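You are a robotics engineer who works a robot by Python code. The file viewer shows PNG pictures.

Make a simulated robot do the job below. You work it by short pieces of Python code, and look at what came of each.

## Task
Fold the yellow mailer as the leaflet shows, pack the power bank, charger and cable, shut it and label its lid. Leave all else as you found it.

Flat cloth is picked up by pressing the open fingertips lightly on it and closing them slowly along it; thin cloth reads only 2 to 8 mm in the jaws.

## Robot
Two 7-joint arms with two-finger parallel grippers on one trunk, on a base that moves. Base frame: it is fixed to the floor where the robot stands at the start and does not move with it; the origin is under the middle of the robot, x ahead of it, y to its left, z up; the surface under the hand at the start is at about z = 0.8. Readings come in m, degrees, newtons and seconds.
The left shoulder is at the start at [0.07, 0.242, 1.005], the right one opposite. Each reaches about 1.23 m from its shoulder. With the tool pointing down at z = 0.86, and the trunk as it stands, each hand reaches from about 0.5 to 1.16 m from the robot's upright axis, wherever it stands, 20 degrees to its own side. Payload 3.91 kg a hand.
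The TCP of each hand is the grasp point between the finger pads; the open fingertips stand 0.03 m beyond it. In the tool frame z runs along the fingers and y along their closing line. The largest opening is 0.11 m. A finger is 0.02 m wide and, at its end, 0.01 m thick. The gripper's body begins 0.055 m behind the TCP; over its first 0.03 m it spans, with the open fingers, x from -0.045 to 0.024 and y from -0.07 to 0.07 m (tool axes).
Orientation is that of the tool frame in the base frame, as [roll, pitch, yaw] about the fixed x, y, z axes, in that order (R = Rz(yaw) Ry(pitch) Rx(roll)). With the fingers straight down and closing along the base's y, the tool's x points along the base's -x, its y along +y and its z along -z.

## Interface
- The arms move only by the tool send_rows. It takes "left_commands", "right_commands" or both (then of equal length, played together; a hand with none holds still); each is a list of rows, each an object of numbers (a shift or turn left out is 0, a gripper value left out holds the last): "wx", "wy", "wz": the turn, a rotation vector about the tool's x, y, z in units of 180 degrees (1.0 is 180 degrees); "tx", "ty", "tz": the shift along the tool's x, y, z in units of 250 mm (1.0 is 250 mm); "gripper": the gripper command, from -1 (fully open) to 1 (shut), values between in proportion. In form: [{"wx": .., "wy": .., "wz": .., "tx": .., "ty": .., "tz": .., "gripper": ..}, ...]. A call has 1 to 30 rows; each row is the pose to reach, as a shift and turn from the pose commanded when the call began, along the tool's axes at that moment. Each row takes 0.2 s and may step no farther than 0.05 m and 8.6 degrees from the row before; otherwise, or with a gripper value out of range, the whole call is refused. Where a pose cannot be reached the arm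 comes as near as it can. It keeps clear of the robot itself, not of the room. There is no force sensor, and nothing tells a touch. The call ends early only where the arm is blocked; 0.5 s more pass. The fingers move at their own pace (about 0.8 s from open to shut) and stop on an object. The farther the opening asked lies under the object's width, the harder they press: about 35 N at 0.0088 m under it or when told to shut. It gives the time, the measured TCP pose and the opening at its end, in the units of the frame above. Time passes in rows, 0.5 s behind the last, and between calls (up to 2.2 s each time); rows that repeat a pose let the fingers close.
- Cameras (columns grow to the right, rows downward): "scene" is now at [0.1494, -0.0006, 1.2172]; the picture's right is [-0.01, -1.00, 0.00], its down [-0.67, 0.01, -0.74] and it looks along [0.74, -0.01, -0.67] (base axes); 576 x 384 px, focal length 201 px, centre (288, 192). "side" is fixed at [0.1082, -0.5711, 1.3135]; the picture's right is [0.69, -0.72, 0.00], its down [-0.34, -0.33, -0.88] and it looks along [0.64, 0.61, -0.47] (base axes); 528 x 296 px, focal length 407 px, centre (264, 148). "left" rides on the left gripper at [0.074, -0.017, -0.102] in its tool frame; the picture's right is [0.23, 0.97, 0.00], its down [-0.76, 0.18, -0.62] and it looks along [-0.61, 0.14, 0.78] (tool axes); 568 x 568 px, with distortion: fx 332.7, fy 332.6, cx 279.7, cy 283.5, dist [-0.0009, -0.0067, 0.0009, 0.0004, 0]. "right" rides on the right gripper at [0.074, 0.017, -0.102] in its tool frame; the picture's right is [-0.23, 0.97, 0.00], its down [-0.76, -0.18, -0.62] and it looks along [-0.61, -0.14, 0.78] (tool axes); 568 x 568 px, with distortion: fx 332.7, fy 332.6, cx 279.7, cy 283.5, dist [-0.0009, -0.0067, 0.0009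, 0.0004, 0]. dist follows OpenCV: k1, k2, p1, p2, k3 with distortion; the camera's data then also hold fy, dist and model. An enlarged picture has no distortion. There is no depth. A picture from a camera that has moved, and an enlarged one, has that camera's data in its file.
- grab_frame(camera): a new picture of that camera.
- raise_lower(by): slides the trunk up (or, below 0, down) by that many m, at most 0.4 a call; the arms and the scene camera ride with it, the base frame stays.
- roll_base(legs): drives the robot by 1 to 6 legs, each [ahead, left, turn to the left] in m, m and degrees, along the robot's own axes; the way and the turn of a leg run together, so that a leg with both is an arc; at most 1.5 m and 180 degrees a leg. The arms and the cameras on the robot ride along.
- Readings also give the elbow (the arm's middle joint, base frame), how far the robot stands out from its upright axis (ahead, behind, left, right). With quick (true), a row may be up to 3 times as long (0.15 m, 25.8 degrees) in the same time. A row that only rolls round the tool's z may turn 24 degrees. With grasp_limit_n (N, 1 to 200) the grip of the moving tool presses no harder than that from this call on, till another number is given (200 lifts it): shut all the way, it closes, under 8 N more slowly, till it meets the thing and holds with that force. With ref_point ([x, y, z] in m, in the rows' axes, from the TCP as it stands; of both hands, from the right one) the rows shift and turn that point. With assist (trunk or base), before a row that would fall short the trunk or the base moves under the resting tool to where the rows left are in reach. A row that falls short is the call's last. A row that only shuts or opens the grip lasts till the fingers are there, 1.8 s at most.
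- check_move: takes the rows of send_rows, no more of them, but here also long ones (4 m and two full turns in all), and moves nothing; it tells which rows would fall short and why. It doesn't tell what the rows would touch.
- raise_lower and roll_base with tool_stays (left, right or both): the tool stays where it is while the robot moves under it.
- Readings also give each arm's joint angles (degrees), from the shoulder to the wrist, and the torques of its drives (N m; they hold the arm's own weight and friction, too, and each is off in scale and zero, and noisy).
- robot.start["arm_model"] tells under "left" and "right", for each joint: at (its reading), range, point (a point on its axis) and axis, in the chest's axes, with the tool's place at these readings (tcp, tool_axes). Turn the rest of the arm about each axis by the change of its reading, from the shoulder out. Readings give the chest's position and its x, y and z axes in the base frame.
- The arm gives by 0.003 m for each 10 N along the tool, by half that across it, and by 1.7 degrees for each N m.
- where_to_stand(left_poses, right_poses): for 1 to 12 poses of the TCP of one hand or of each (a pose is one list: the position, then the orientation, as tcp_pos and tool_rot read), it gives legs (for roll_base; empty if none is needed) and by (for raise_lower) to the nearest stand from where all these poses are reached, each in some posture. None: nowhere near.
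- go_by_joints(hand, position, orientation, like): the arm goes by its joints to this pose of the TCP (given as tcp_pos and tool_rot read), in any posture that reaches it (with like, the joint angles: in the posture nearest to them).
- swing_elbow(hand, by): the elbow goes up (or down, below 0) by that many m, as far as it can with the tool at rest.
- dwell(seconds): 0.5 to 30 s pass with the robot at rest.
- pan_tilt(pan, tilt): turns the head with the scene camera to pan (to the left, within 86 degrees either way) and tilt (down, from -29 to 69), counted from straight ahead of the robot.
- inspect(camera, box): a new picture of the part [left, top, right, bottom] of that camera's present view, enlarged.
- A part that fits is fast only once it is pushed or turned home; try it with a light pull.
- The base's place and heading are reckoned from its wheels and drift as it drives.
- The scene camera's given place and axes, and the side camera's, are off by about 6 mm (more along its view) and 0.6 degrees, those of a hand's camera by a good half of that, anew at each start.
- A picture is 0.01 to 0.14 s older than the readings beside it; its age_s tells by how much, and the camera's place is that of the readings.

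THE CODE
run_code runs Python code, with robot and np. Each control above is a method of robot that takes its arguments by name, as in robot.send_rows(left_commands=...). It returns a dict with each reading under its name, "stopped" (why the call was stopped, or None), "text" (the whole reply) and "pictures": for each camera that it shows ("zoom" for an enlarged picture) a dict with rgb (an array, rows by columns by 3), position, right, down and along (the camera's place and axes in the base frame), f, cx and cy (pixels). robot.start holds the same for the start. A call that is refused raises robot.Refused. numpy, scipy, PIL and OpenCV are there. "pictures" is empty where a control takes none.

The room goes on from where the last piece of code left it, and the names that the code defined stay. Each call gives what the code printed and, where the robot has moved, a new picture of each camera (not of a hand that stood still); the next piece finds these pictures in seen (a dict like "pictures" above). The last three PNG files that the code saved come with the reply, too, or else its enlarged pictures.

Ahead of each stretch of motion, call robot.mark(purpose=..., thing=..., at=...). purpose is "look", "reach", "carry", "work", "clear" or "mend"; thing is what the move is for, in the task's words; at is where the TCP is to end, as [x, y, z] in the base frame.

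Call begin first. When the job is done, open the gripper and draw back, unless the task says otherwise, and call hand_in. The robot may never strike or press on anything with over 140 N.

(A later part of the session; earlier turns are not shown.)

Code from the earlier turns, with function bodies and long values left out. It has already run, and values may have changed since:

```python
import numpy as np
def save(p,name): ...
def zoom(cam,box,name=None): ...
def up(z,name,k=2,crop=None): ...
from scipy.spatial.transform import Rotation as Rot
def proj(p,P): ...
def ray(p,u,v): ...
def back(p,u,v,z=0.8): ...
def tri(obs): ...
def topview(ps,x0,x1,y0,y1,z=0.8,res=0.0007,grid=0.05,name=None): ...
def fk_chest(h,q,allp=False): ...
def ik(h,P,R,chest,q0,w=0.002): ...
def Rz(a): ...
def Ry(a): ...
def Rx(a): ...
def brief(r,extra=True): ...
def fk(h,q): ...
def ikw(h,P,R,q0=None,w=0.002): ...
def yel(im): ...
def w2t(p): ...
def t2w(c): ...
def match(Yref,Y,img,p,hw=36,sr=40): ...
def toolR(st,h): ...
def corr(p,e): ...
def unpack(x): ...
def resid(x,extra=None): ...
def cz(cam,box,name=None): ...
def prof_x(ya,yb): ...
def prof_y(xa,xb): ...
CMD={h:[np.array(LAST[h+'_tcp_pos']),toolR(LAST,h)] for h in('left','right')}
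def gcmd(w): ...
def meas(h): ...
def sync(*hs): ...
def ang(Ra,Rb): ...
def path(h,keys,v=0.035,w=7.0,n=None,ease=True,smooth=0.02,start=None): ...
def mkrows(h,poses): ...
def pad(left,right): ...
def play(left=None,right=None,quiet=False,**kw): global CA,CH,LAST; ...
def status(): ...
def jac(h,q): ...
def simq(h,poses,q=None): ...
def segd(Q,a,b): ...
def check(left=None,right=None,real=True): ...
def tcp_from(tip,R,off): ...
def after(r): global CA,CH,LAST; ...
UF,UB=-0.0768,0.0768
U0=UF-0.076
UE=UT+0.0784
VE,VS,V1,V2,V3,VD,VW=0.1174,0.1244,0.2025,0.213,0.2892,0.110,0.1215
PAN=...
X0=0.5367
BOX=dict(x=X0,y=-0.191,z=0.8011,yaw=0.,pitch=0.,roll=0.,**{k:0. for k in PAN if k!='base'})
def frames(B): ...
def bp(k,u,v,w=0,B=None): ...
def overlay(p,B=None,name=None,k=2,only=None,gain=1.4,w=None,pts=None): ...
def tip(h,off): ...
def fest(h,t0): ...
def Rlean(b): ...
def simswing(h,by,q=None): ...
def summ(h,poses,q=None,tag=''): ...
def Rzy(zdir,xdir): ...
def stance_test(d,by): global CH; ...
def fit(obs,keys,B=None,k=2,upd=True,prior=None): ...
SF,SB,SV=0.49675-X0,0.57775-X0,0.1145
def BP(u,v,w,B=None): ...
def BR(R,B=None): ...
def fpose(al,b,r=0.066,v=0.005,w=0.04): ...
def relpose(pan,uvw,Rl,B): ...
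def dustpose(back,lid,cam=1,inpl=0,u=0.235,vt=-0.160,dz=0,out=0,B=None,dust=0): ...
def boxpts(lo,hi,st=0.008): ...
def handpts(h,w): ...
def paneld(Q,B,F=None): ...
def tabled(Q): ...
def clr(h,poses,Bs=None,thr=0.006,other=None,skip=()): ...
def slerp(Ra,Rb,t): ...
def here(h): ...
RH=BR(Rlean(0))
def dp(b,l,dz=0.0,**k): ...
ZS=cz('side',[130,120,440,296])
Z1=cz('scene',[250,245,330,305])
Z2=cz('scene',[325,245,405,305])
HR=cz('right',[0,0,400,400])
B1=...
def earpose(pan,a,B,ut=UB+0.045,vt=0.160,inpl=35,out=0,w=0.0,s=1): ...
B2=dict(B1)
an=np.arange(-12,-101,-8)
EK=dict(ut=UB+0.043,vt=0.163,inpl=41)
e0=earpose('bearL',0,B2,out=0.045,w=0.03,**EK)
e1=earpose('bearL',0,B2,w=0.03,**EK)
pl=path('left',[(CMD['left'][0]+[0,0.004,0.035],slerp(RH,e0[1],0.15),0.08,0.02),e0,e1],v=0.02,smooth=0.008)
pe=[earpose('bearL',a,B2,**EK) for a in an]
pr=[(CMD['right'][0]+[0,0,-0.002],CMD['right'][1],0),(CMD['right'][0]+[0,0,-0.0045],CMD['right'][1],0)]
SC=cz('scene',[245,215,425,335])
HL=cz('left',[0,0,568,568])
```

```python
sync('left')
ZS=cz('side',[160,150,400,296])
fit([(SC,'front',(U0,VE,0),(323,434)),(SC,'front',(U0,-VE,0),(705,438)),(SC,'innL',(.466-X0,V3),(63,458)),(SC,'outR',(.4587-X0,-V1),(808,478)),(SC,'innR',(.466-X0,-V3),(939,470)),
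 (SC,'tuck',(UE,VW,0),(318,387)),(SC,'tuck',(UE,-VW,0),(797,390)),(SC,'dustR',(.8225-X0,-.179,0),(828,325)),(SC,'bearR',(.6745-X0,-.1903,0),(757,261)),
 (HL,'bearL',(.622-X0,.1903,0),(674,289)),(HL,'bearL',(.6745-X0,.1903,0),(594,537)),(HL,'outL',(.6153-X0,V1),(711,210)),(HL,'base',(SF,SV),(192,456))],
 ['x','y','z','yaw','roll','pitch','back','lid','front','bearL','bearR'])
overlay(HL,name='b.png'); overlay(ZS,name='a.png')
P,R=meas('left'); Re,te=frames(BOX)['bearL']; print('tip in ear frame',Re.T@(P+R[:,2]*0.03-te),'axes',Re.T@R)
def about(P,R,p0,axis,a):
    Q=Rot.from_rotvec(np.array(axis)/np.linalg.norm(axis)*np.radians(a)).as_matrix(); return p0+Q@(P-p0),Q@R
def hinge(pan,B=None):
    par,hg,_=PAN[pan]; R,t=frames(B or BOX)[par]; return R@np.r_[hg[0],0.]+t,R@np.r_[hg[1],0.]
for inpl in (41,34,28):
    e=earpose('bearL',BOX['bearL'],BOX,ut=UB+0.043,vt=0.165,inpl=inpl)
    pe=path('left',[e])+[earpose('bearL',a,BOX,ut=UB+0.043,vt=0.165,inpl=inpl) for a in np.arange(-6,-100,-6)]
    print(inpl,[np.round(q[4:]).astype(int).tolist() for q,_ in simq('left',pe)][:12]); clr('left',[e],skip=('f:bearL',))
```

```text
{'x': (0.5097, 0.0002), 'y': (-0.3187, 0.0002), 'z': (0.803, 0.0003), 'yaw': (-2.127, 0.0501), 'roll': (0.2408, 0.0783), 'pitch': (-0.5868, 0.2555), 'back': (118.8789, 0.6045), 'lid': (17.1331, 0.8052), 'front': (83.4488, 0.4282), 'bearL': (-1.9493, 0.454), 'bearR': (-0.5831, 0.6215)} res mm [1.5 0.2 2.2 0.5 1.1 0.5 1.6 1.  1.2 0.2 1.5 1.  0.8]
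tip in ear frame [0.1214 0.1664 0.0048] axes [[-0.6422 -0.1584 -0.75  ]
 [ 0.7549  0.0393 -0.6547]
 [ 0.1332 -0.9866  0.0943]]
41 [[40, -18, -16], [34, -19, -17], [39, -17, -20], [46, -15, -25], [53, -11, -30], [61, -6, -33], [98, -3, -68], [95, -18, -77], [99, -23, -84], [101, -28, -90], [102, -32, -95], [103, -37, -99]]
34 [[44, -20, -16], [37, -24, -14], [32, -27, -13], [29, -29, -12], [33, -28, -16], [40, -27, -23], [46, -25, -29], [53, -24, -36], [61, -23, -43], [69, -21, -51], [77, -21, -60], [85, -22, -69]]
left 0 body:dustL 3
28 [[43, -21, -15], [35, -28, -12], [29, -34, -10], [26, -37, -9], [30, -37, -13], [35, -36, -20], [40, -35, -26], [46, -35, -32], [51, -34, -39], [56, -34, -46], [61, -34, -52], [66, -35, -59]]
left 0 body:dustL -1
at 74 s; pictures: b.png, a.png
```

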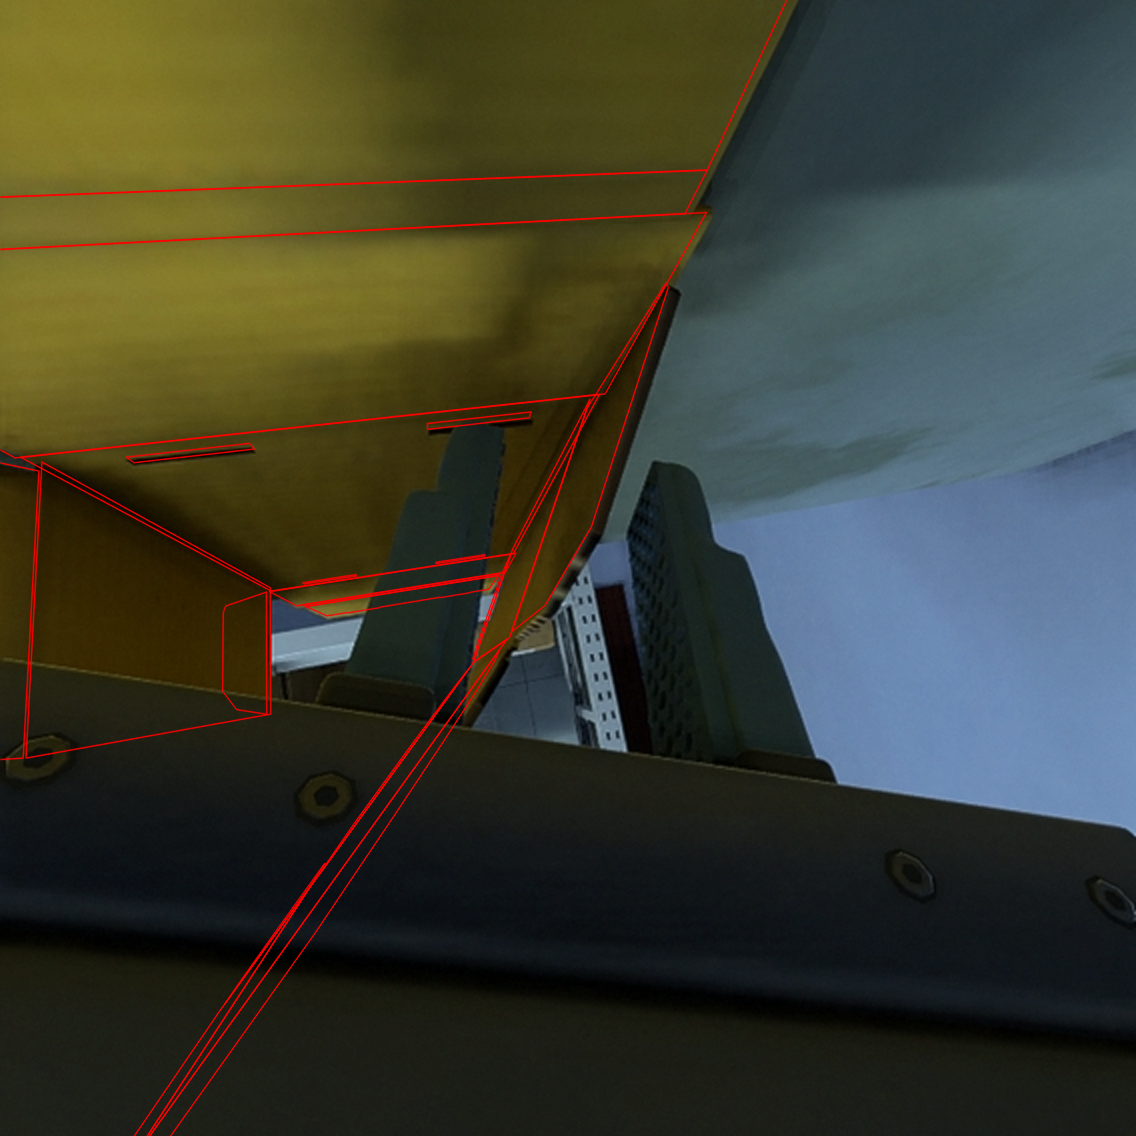

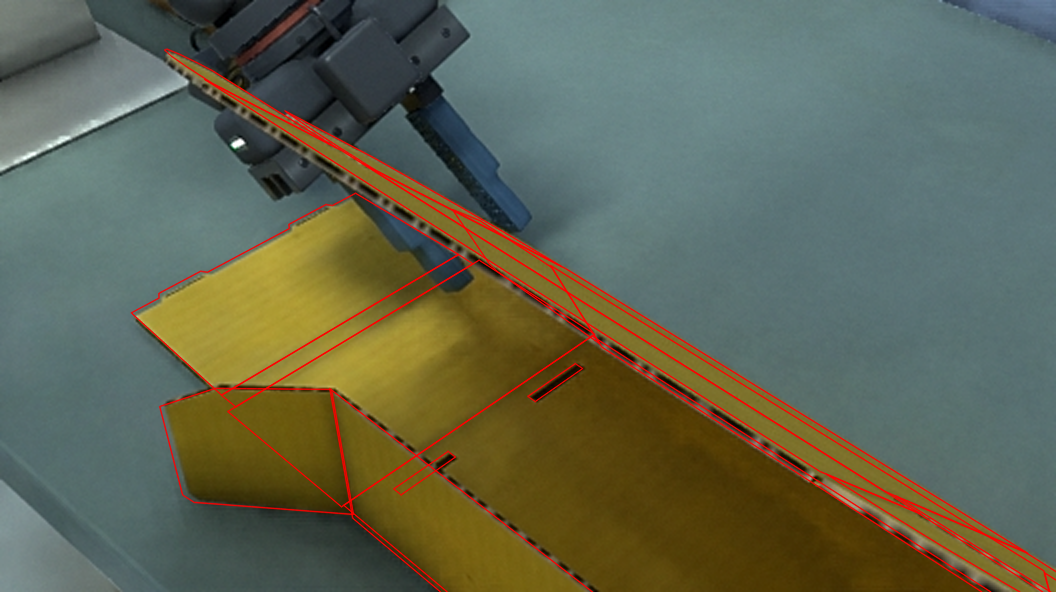

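```python
EK=dict(ut=UB+0.042,vt=0.163,inpl=37.5)
a0=BOX['bearL']
e=earpose('bearL',a0,BOX,w=0.012,**EK)
pl=path('left',[e],v=0.008,smooth=0)+[earpose('bearL',a0,BOX,w=0.0,**EK)]
an=[-6,-12,-19,-26,-32,-38,-44,-50,-57,-64,-72,-80,-88,-95,-100,-100]
pe=[earpose('bearL',a,BOX,**EK) for a in an]
summ('left',pl+pe); clr('left',pl,skip=('f:bearL',)); clr('left',pe,[dict(BOX,bearL=a) for a in an],skip=('f:bearL',))
robot.mark(purpose='work',thing='back left ear of the mailer',at=[float(a) for a in pe[-1][0]])
r=play(pl+pe)
BOX['bearL']=-100
SC=cz('scene',[245,205,425,325]); overlay(SC,name='a.png');
ZS=cz('side',[160,90,528,296]); overlay(ZS,name='b.png')
```

```text
left 19 end [  91.    5. -138.   86.  103.  -51. -117.] margin [79. 28.  7. 40. 59. 64. 55.] err 0.0 elb [0.53 0.09 1.44] leaf 0.034 maxstep 18.0
left P [ 0.612  -0.2171  0.8916] err mm [-0.7 -0.6 -0.9] rot err [-0.2  0.  -0.2] w 0.002 q [84.3, 11.1, -126.1, 87.4, 91.6, -60.3, -114.5] elb [0.5229, 0.145, 1.3926]
right P [ 0.4814 -0.5066  0.9267] err mm [-1.6  0.7 -0.9] rot err [ 0.  -0.   0.2] w 0.0017 q [-6.2, 37.1, -6.8, 93.2, -52.8, 80.2, -145.3] elb [-0.0201, -0.7352, 1.0307]
t 79.5 chest [-0.0691, -0.1751, 1.4645]
at 80 s; pictures: scene, left, side, a.png, b.png
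```

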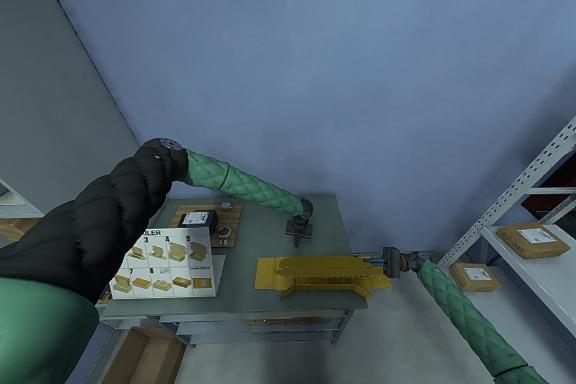

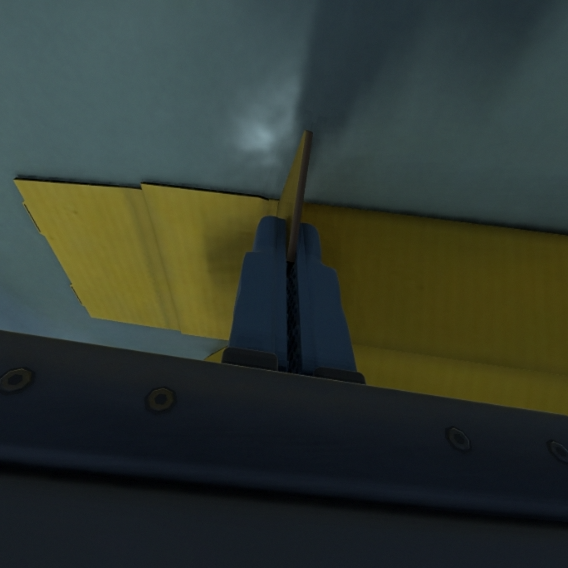

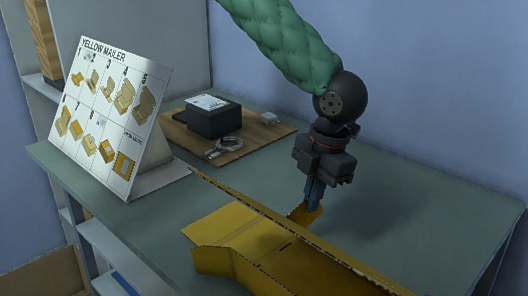

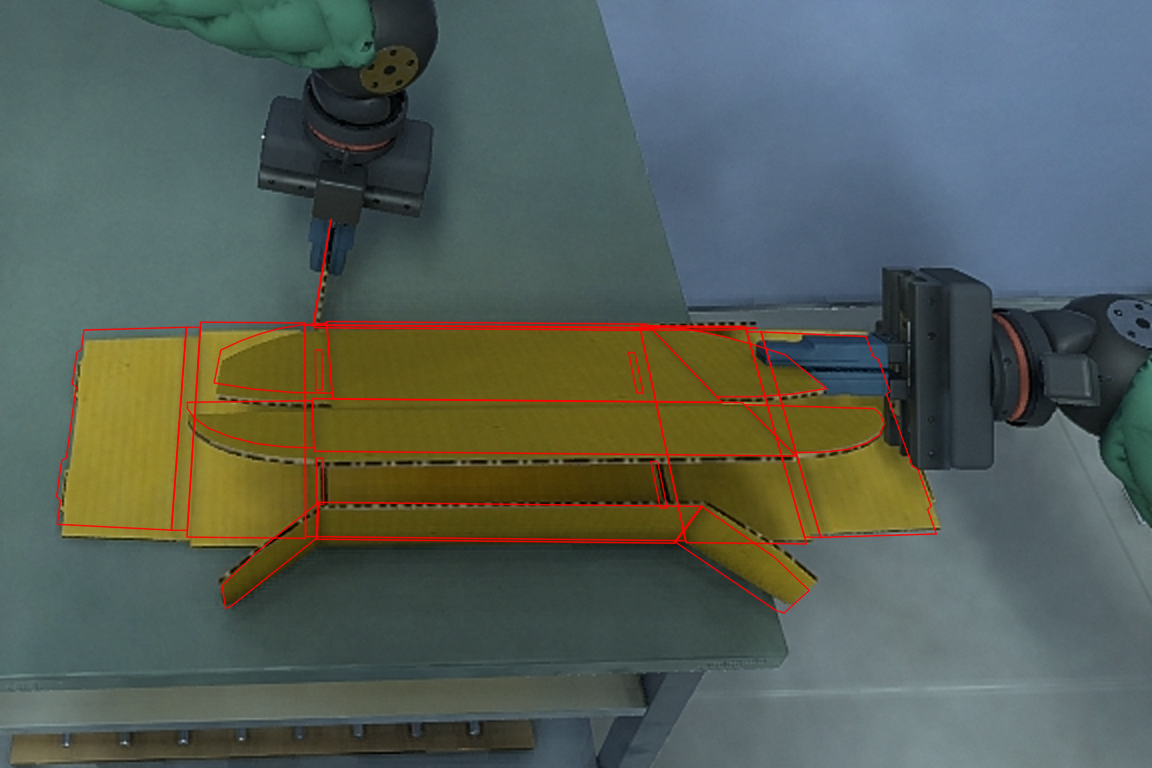

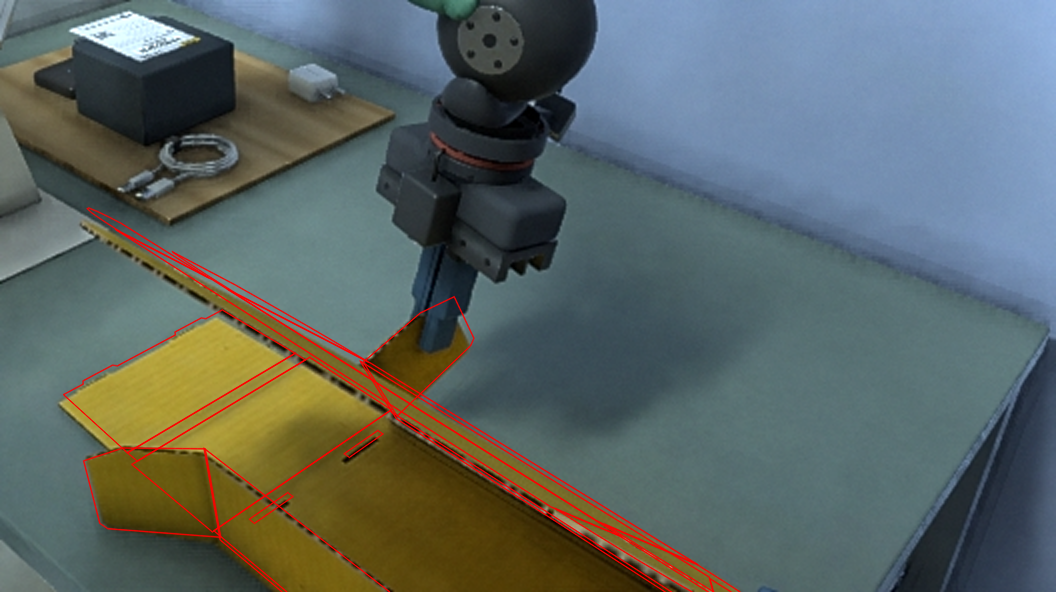

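```python
pl=[earpose('bearL',a,BOX,w=w,out=o,**EK) for a,w,o in [(-96,0,0),(-89,0.012,0),(-81,0.025,0),(-73,0.03,0.002),(-65,0.03,0.012),(-57,0.03,0.03),(-50,0.03,0.055)]]
WAIT=BP(0.03,0.29,0.135)
pl+=path('left',[(BP(0.10,0.265,0.135),slerp(pl[-1][1],RH,0.5),0.03),(WAIT,RH,0.04)],start=pl[-1],v=0.03)
ang_=[(116,17),(110,16),(104,15),(98,14),(92,13),(87,12),(84,11),(83,11)]
B0=dict(BOX,x=0.507,z=0.8011,pitch=0,roll=0)
pr=[here('right')]*7+[dp(b,l,dz=-0.001,B=B0) for b,l in ang_]
pr+=[dp(83,11,dz=-0.001,B=B0)[:2]+(0.035,)]*2+[dp(83,11,B=B0,out=o)[:2]+(0.035,) for o in (0.008,0.022,0.035,0.04)]
print(CMD['right'][0],pr[7][0],ang(CMD['right'][1],pr[7][1]))
Bs=[dict(B0,bearL=-50,back=b,lid=l) for b,l in [(119,17)]*7+ang_]
summ('left',pl); summ('right',pr); clr('left',pl[4:],Bs[4:],skip=('f:bearL',),thr=0.015)
robot.mark(purpose='clear',thing='lid of the mailer',at=[float(a) for a in pr[-1][0]])
r=play(pl,pr)
BOX.update(B0,back=83,lid=11,bearL=-50)
SC=cz('scene',[245,195,425,315]); overlay(SC,name='a.png');
ZS=cz('side',[130,70,528,296]); overlay(ZS,name='b.png')
```

```text
[ 0.483  -0.5073  0.9276] [ 0.4879 -0.5081  0.9289] 4.043141629303163
 left 18 end [  87.   36. -126.  110.   72.  -55.  -13.] margin [83. 35. 21. 34. 71. 56. 59.] err 0.0 elb [0.44 0.36 1.42] leaf 0.085 maxstep 8.0
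 right 21 end [   8.   42.  -17.   82.  -45.   81. -103.] margin [ 60.  60. 129.  52. 111.  34.  27.] err 0.0 elb [ 0.08 -0.77  1.07] leaf 0.632 maxstep 7.0
left P [ 0.5469 -0.0342  0.9405] err mm [-2.1 -3.7  0.9] rot err [-0.2  0.  -0.3] w 0.0392 q [86.8, 36.8, -125.1, 111.4, 71.5, -56.8, -12.0] elb [0.4396, 0.3704, 1.416]
right P [ 0.5788 -0.5508  0.9582] err mm [-0.3  0.8 -0.3] rot err [-0.1  0.   0.4] w 0.0348 q [7.6, 42.8, -16.3, 82.7, -45.1, 81.4, -103.3] elb [0.0753, -0.7733, 1.0687]
t 84.1 chest [-0.0697, -0.172, 1.4628]
at 84 s; pictures: scene, right, left, side, a.png, b.png
```

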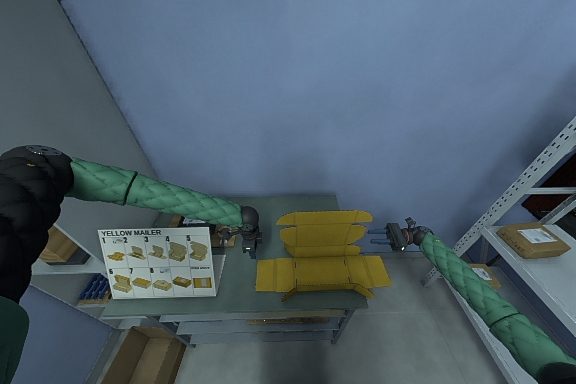

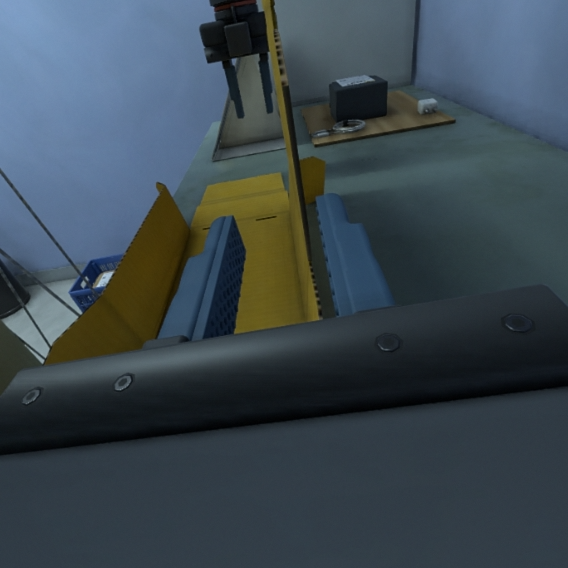

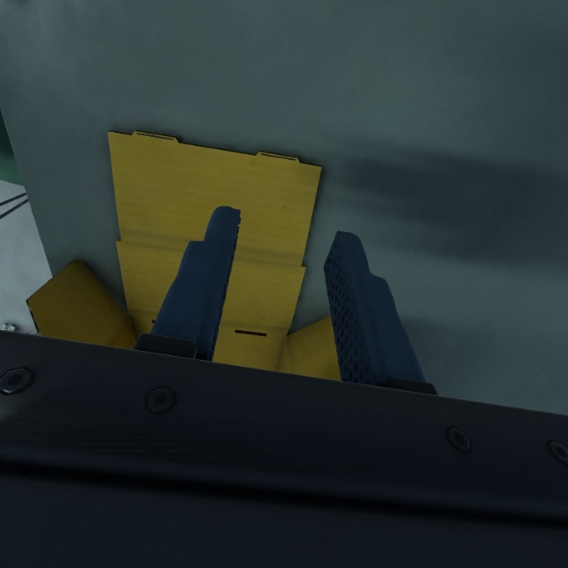

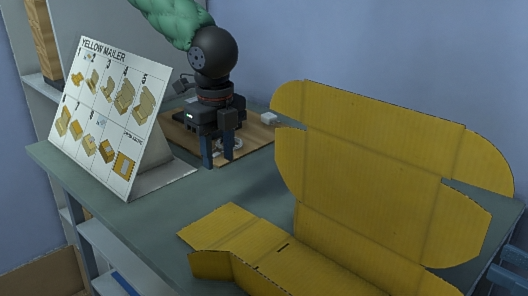

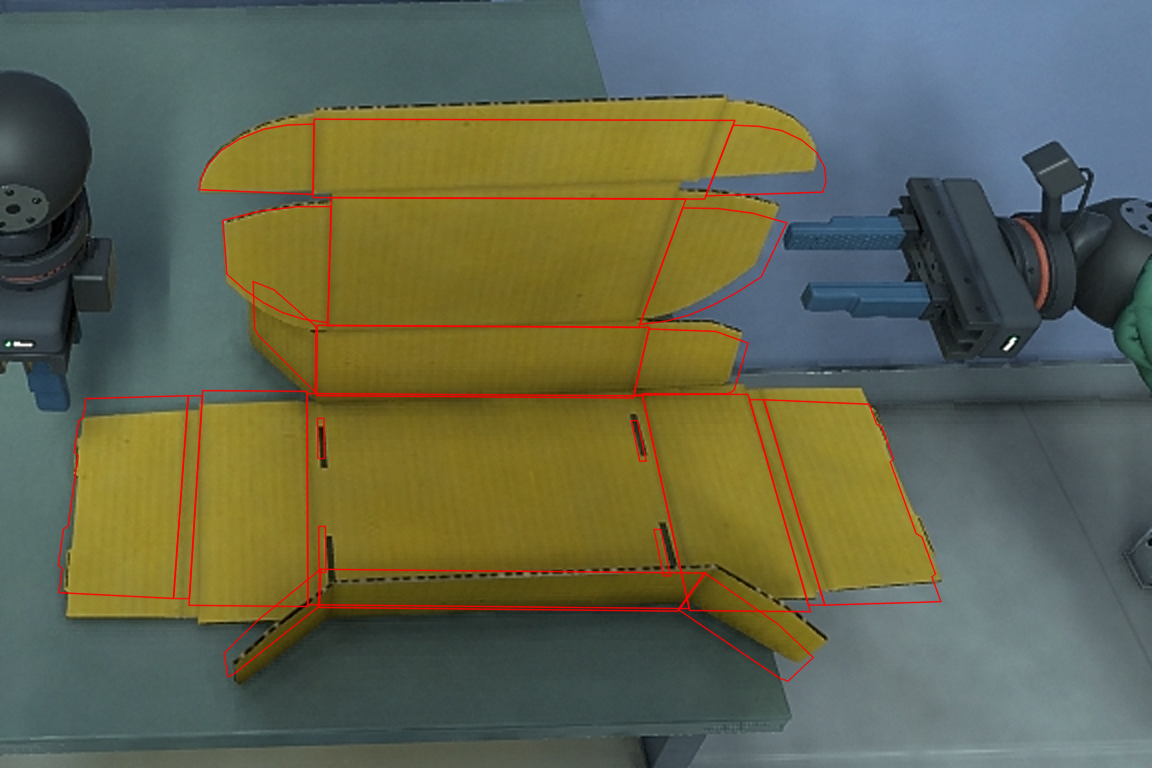

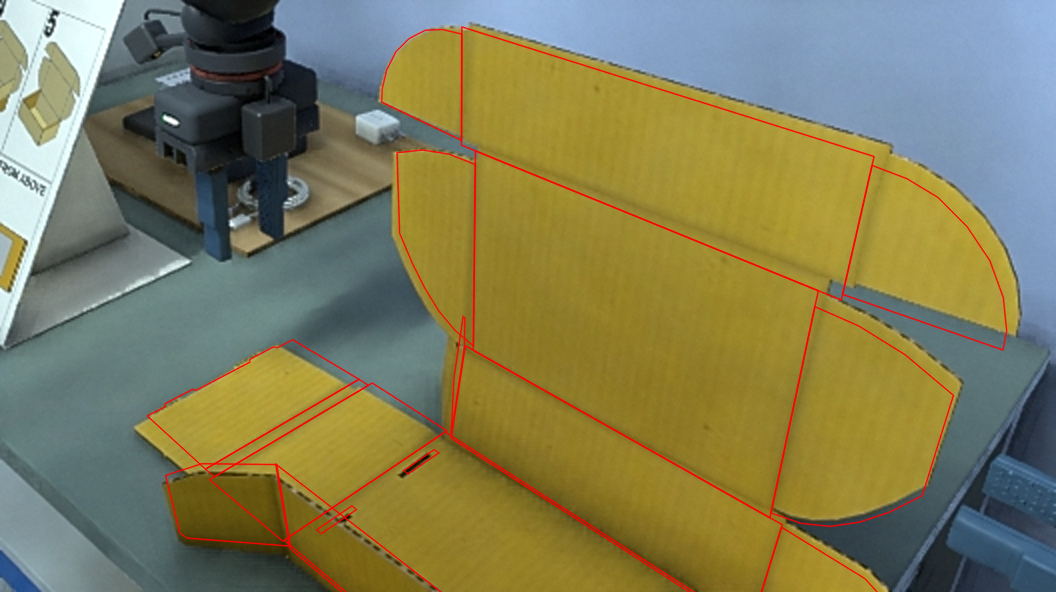

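```python
sync('left','right')
fit([(SC,'front',(U0,VE,0),(332,581)),(SC,'front',(U0,-VE,0),(714,566)),(SC,'innL',(.466-X0,V3),(67,616)),(SC,'innL',(.608-X0,V3),(82,417)),(SC,'innR',(.608-X0,-V3),(863,388)),(SC,'innR',(.466-X0,-V3),(939,580)),
 (SC,'tuck',(UE,VW,0),(316,108)),(SC,'tuck',(UE,-VW,0),(724,96)),(SC,'dustR',(.8225-X0,-.179,0),(778,204)),(SC,'bearR',(.6745-X0,-.1903,0),(741,331)),(SC,'base',(SB,SV),(322,446)),(SC,'base',(SB,-SV),(638,436)),
 (SC,'fearR',(.400-X0,-.1903,0),(827,639)),(SC,'fearL',(.400-X0,.1903,0),(234,664)),(SC,'bearL',(.622-X0,.1903,0),(252,345)),
 (ZS,'tuck',(UE,VW,0),(470,24)),(ZS,'tuck',(UE,-VW,0),(891,143)),(ZS,'dustR',(.8225-X0,-.179,0),(962,381)),(ZS,'base',(SB,SV),(415,466)),(ZS,'innL',(.466-X0,V3),(135,428)),(ZS,'front',(U0,VE,0),(281,474))],
 ['x','y','z','yaw','roll','pitch','back','lid','front','bearL','bearR','fearL','fearR','outL','outR'])
overlay(SC,name='a.png'); HR=cz('right',[0,0,568,568]); overlay(HR,name='c.png');
```

```text
{'x': (0.5056, 0.0002), 'y': (-0.3214, 0.0002), 'z': (0.8001, 0.0003), 'yaw': (0.7004, 0.052), 'roll': (0.2164, 0.0499), 'pitch': (-0.2836, 0.2208), 'back': (79.1863, 0.8448), 'lid': (12.2203, 1.0257), 'front': (83.9656, 0.4436), 'bearL': (-48.9704, 0.4932), 'bearR': (0.6641, 0.8422), 'fearL': (-33.9652, 0.4425), 'fearR': (-33.1204, 0.4915), 'outL': (0.5231, 0.2671), 'outR': (0.7829, 0.2882)} res mm [1.1 1.  0.9 0.5 0.6 2.5 1.5 0.9 1.9 0.2 1.1 0.  0.7 0.4 3.3 0.5 1.3 1.6 1.  0.5 2.8]
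at 84 s; pictures: a.png, c.png
```

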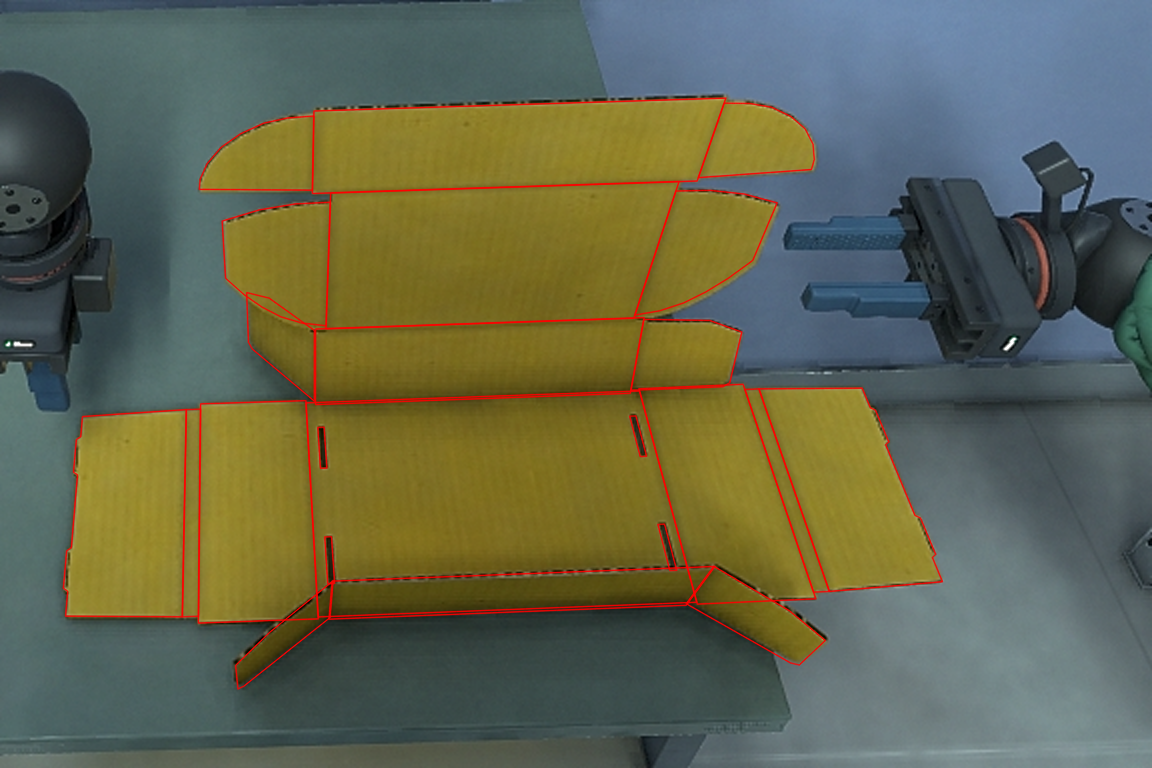

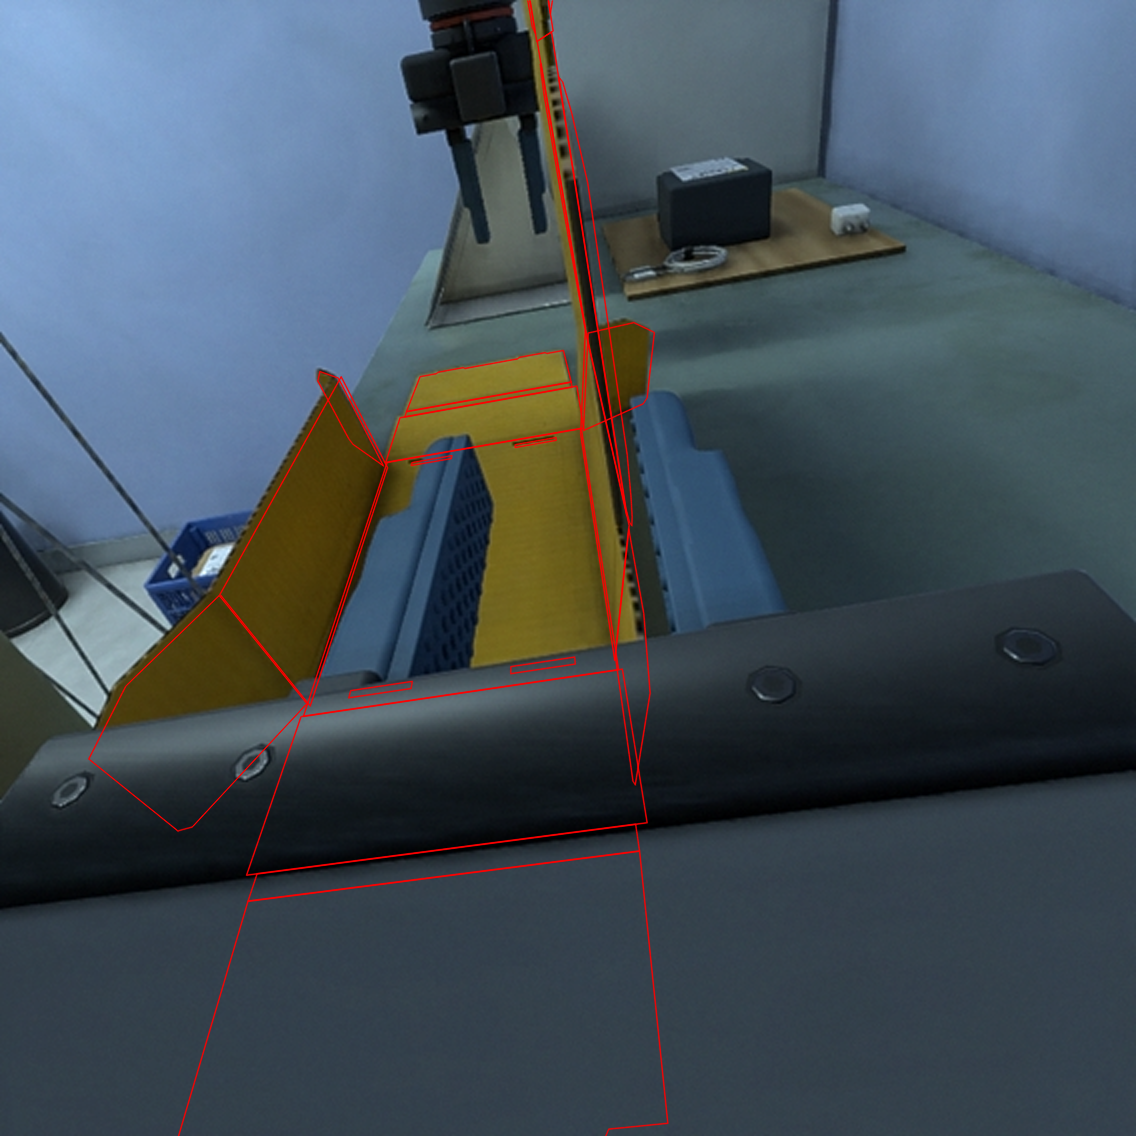

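```python
BOX.update(z=0.8011,roll=0,pitch=0,outL=0,outR=0,back=84.5,front=84.5,bearR=0)
RH=BR(Rlean(0))
HOLD=tcp_from(BP(-0.014,0.055,0.0012-0.008),RH,[0,0,0.03])
def sideear(wall,phi,rho,w,s=-1,h=0.024,pitch=20,B=None,gap=None,vin=None):
    """hand from the side; pushing fingertip at polar (rho,phi) about the ear crease, in the wall's frame (u height, v along, n inward)"""
    B=B or BOX; sg=1 if wall=='back' else -1; u0=UB if wall=='back' else UF
    p=np.radians(pitch); zl=np.array([-sg*np.sin(p),-s*np.cos(p),0]); Rl=Rzy(zl,[sg,0,0])
    n=rho*np.sin(np.radians(phi)) if gap is None else gap+0.005; v=VE+rho*np.cos(np.radians(phi)) if vin is None else VE-vin
    c=np.array([u0+sg*h,s*v,n-0.005-w/2]); P,R=relpose(wall,c,Rl,B); return (P-R[:,2]*0.03,R,w)
def earseq(wall,ph0,**k):
    ph=list(np.arange(ph0,121,17.))
    a=[sideear(wall,p,0.05 if p<90 else 0.05-(p-90)*0.0002,0.058,**k) for p in ph]
    a+=[sideear(wall,0,0,w,gap=g,vin=vi,**k) for w,g,vi in ((0.04,0.029,0.028),(0.022,0.017,0.033),(0.008,0.0065,0.034),(0.008,0.0065,0.034),(0.008,0.0065,0.034))]
    b=[sideear(wall,0,0,w,gap=g,vin=vi,**k) for w,g,vi in ((0.025,0.018,0.032),(0.04,0.028,0.02),(0.05,0.034,0.0),(0.058,0.036,-0.022))]
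    return a,b,ph
aB,bB,ph=earseq('back',-14)
pre=sideear('back',-14,0.0,0.058,gap=-0.022,vin=-0.10)
pr=path('right',[(pre[0]+[0,-0.005,0.03],pre[1],0.058),pre,aB[0]],v=0.025,smooth=0.008)
pl=path('left',[(HOLD+[0,0.07,0.11],RH,0.05),(HOLD+[0,0,0.06],RH,0.05),(HOLD+[0,0,0.016],RH,0.05),(HOLD,RH,0.05,0.007)],v=0.035,smooth=0.012)
aF,bF,phF=earseq('front',-48)
preF=sideear('front',0,0,0.058,gap=-0.06,vin=-0.10)
tr=path('right',[sideear('back',0,0,0.058,gap=0.06,vin=-0.075),preF,sideear('front',0,0,0.058,gap=-0.06,vin=-0.05),aF[0]],start=bB[-1],v=0.035,smooth=0.01)
summ('left',pl); summ('right',pr+aB+bB+tr+aF+bF)
clr('left',pl,skip=('f:base','f:table'),thr=0.008)
print('approach'); clr('right',pr); print('back ear'); clr('right',aB+bB,skip=('f:bearR',),other=pl[-1:])
B3=dict(BOX,bearR=83); print('transit'); clr('right',tr,B3); print('front ear'); clr('right',aF+bF,B3,skip=('f:fearR',),other=pl[-1:])
```

```text
left 13 end [  73.   12. -122.   96.   66.  -58.    6.] margin [ 84.  35.  22.  33.  92.  54. 161.] err 0.0 elb [0.5  0.15 1.29] leaf 0.103 maxstep 4.0
 right 58 end [  -6.   48.  -23.   95.  -61.   64. -108.] margin [ 48.  61. 115.  44.  98.  32.  56.] err 0.0 elb [-0.01 -0.81  1.09] leaf 0.555 maxstep 5.0
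left 1 body:wingL 6
left 2 body:wingL -1
left 3 body:dustL -1; body:wingL 0
left 4 body:tuck 7; body:dustL 6; body:wingL 2
left 12 body:front 7
approach
right 9 f-:bearR 0
back ear
right 6 body:bearR 4
right 7 body:bearR 2
right 8 body:bearR 0; cam:dustR 3
right 9 f+:back 4; body:bearR 1; cam:dustR 5
right 10 f+:back 0; f-:back 5; body:bearR 1
right 11 f+:back 0; f-:back 5; body:bearR 1
right 12 f+:back 0; f-:back 5; body:bearR 1
right 13 f+:back 6; body:bearR 1; cam:dustR 5
right 14 body:bearR -1
right 15 body:bearR 3
transit
right 9 f+:fearR 3
right 10 f+:fearR -1
right 11 f+:fearR -1
front ear
right 9 body:fearR 4
right 10 body:fearR -1
right 11 f-:front 4; body:fearR -1
right 12 f+:front 5; f-:front 0; body:fearR -1
right 13 f+:front 5; f-:front 0; body:fearR -1
right 14 f+:front 5; f-:front 0; body:fearR -1
right 15 f-:front 6; body:fearR -1
right 16 body:fearR -1
at 84 s; pictures: none, as the robot has not moved
```

```python
pl=path('left',[(BP(-0.02,0.26,0.14),RH,0.05),(HOLD+[-0.006,0.08,0.11],RH,0.05),(HOLD+[0,0,0.06],RH,0.05),(HOLD+[0,0,0.016],RH,0.05),(HOLD,RH,0.05,0.007)],v=0.035,smooth=0.012)
clr('left',pl,skip=('f:base','f:table'),thr=0.008)
pre=sideear('back',-14,0.0,0.058,gap=-0.025,vin=-0.10); pre2=sideear('back',-14,0.0,0.058,gap=-0.025,vin=-0.055)
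pr=path('right',[(pre[0]+[0,-0.005,0.03],pre[1],0.058),pre,pre2],n=len(pl),smooth=0.008)
clr('right',pr,dict(BOX,back=79))
robot.mark(purpose='reach',thing='back right ear of the mailer',at=[float(a) for a in pr[-1][0]])
r=play(pl,pr)
SC=cz('scene',[245,195,425,315]); overlay(SC,name='a.png');
HR=cz('right',[0,0,568,568]); overlay(HR,name='b.png');
```

```text
left 13 body:front 7
left P [ 0.4926 -0.2652  0.8317] err mm [1.7 1.4 7.4] rot err [ 0.2  0.1 -0. ] w 0.0499 q [73.9, 12.5, -121.8, 97.5, 66.2, -58.9, 7.2] elb [0.4978, 0.1582, 1.2964]
right P [ 0.6417 -0.5207  0.8304] err mm [-0.2 -0.3  0.4] rot err [ 0.2  0.  -0.4] w 0.0576 q [20.6, 38.2, -30.6, 66.7, -62.9, 79.8, -98.5] elb [0.1718, -0.7326, 1.0666]
t 88.0 chest [-0.0717, -0.1732, 1.4644]
at 88 s; pictures: scene, right, left, side, a.png, b.png
```

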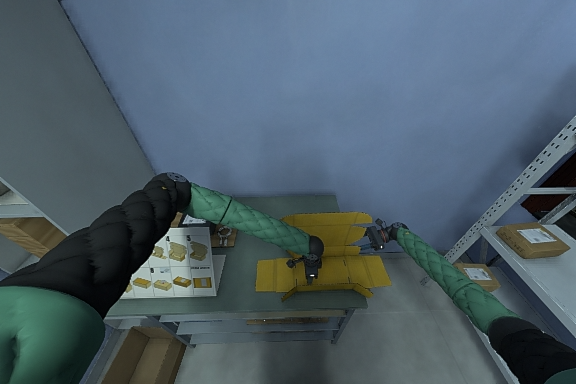

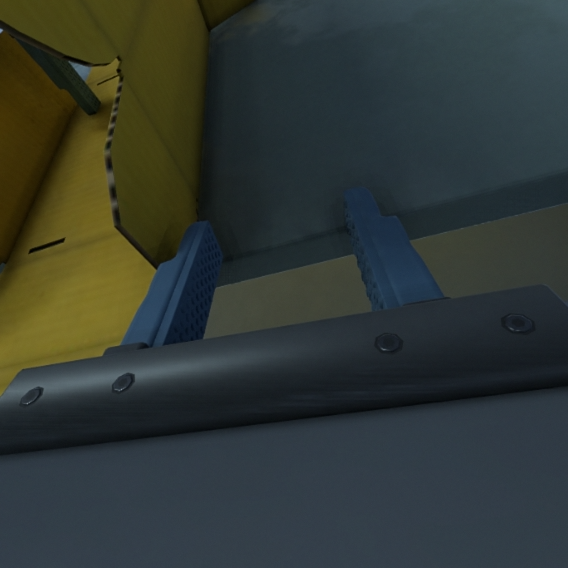

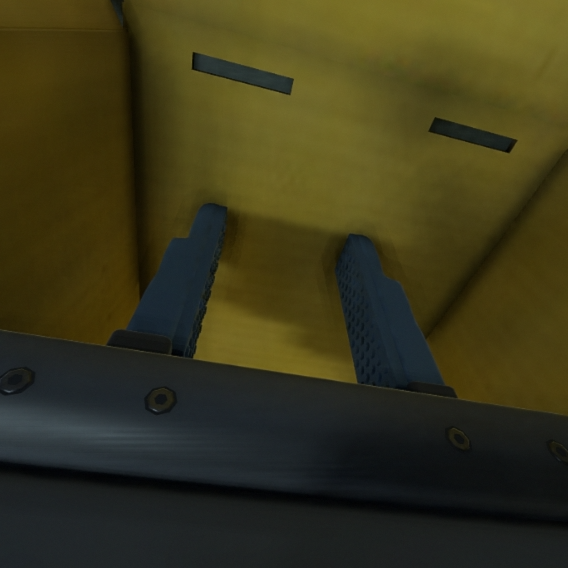

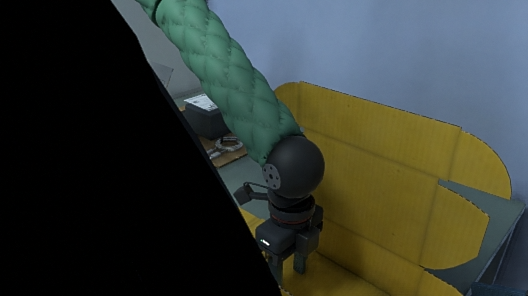

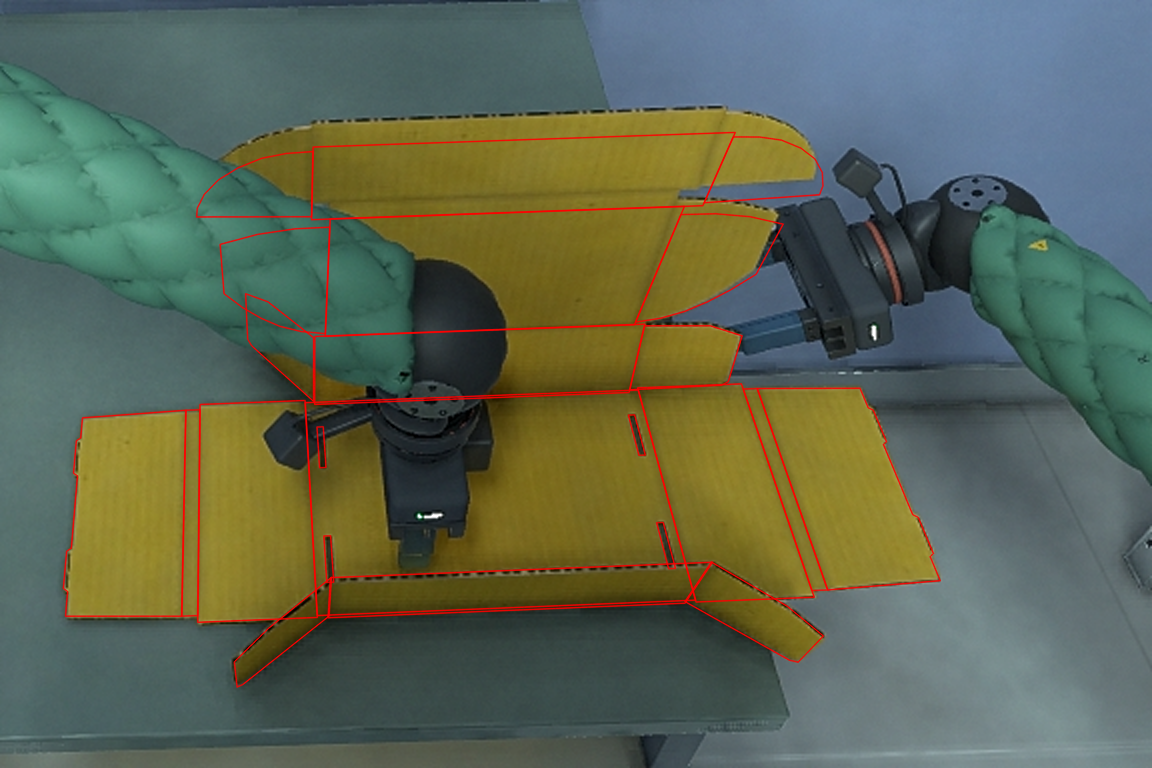

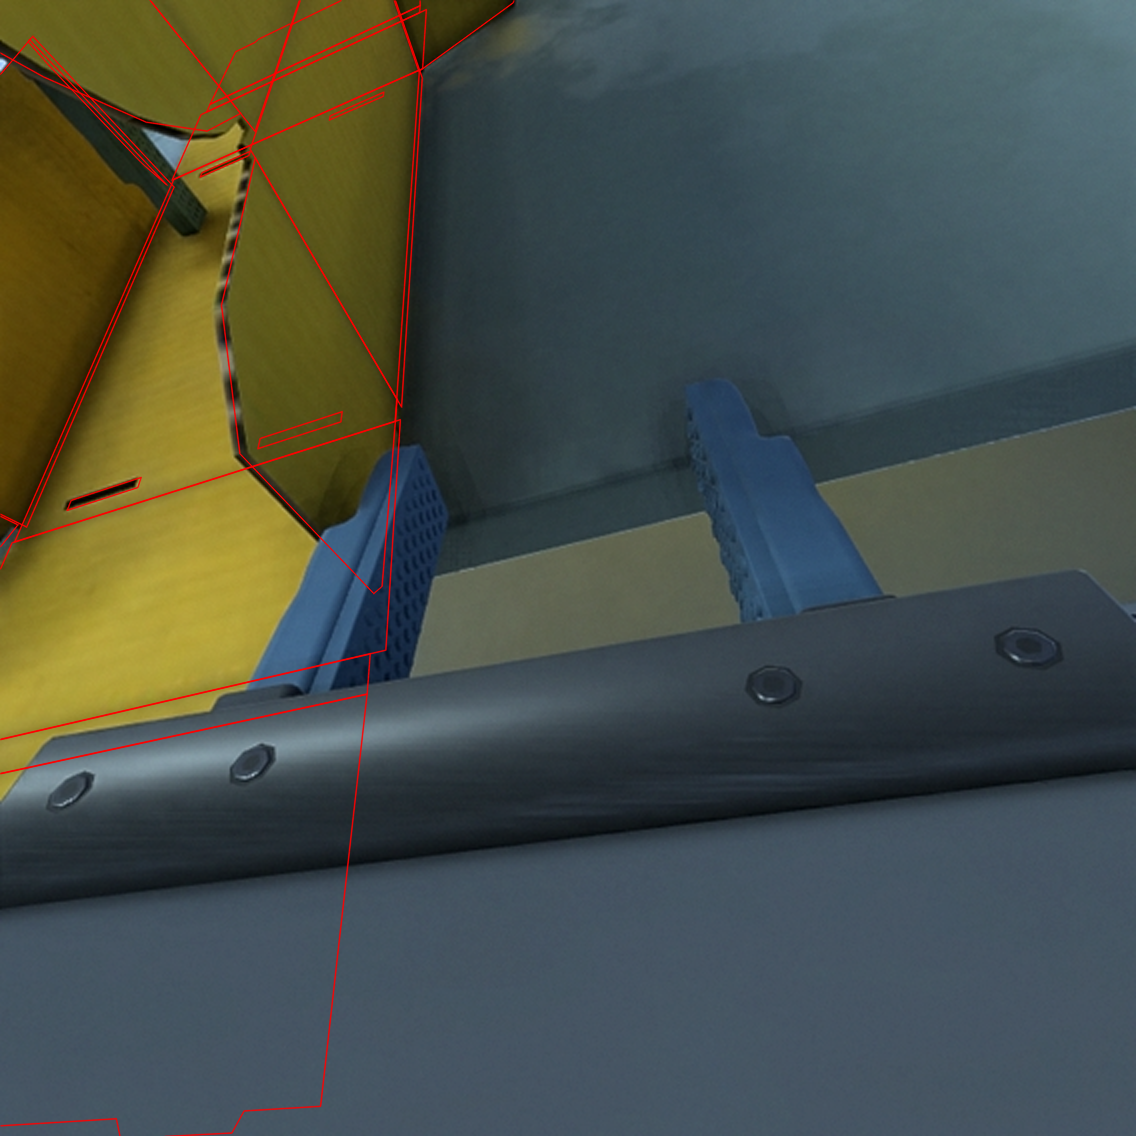

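```python
fit([(SC,'tuck',(UE,VW,0),(313,121)),(SC,'tuck',(UE,-VW,0),(724,106)),(SC,'dustR',(.8225-X0,-.179,0),(778,212)),(SC,'bearR',(.6745-X0,-.1903,0),(741,335)),(HR,'bearR',(.6745-X0,-.1903,0),(240,453)),(HR,'bearR',(.687-X0,-.165,0),(220,297))],['back','lid'])
sync('right')
aB,bB,ph=earseq('back',-6)
robot.mark(purpose='work',thing='back right ear of the mailer',at=[float(a) for a in aB[-1][0]])
r=play(right=aB+bB)
BOX['bearR']=83
SC=cz('scene',[290,215,410,295]); overlay(SC,name='a.png');
HR=cz('right',[0,0,568,568]); overlay(HR,name='b.png');
```

```text
{'back': (83.9764, 0.2669), 'lid': (8.6386, 0.3691)} res mm [1.  1.4 1.7 0.8 0.6 1.6]
left P [ 0.4924 -0.2656  0.8317] err mm [1.5 1.  7.4] rot err [ 0.1  0.1 -0. ] w 0.0499 q [73.9, 12.5, -121.8, 97.5, 66.2, -58.8, 7.1] elb [0.4978, 0.1582, 1.2964]
right P [ 0.5811 -0.488   0.8358] err mm [ 0.   0.1 -0.1] rot err [-0.   0.1  0.3] w 0.0581 q [13.9, 41.2, -30.6, 77.9, -62.7, 74.6, -95.1] elb [0.1189, -0.7549, 1.0659]
t 92.4 chest [-0.0722, -0.1736, 1.4643]
at 92 s; pictures: scene, right, side, a.png, b.png
```

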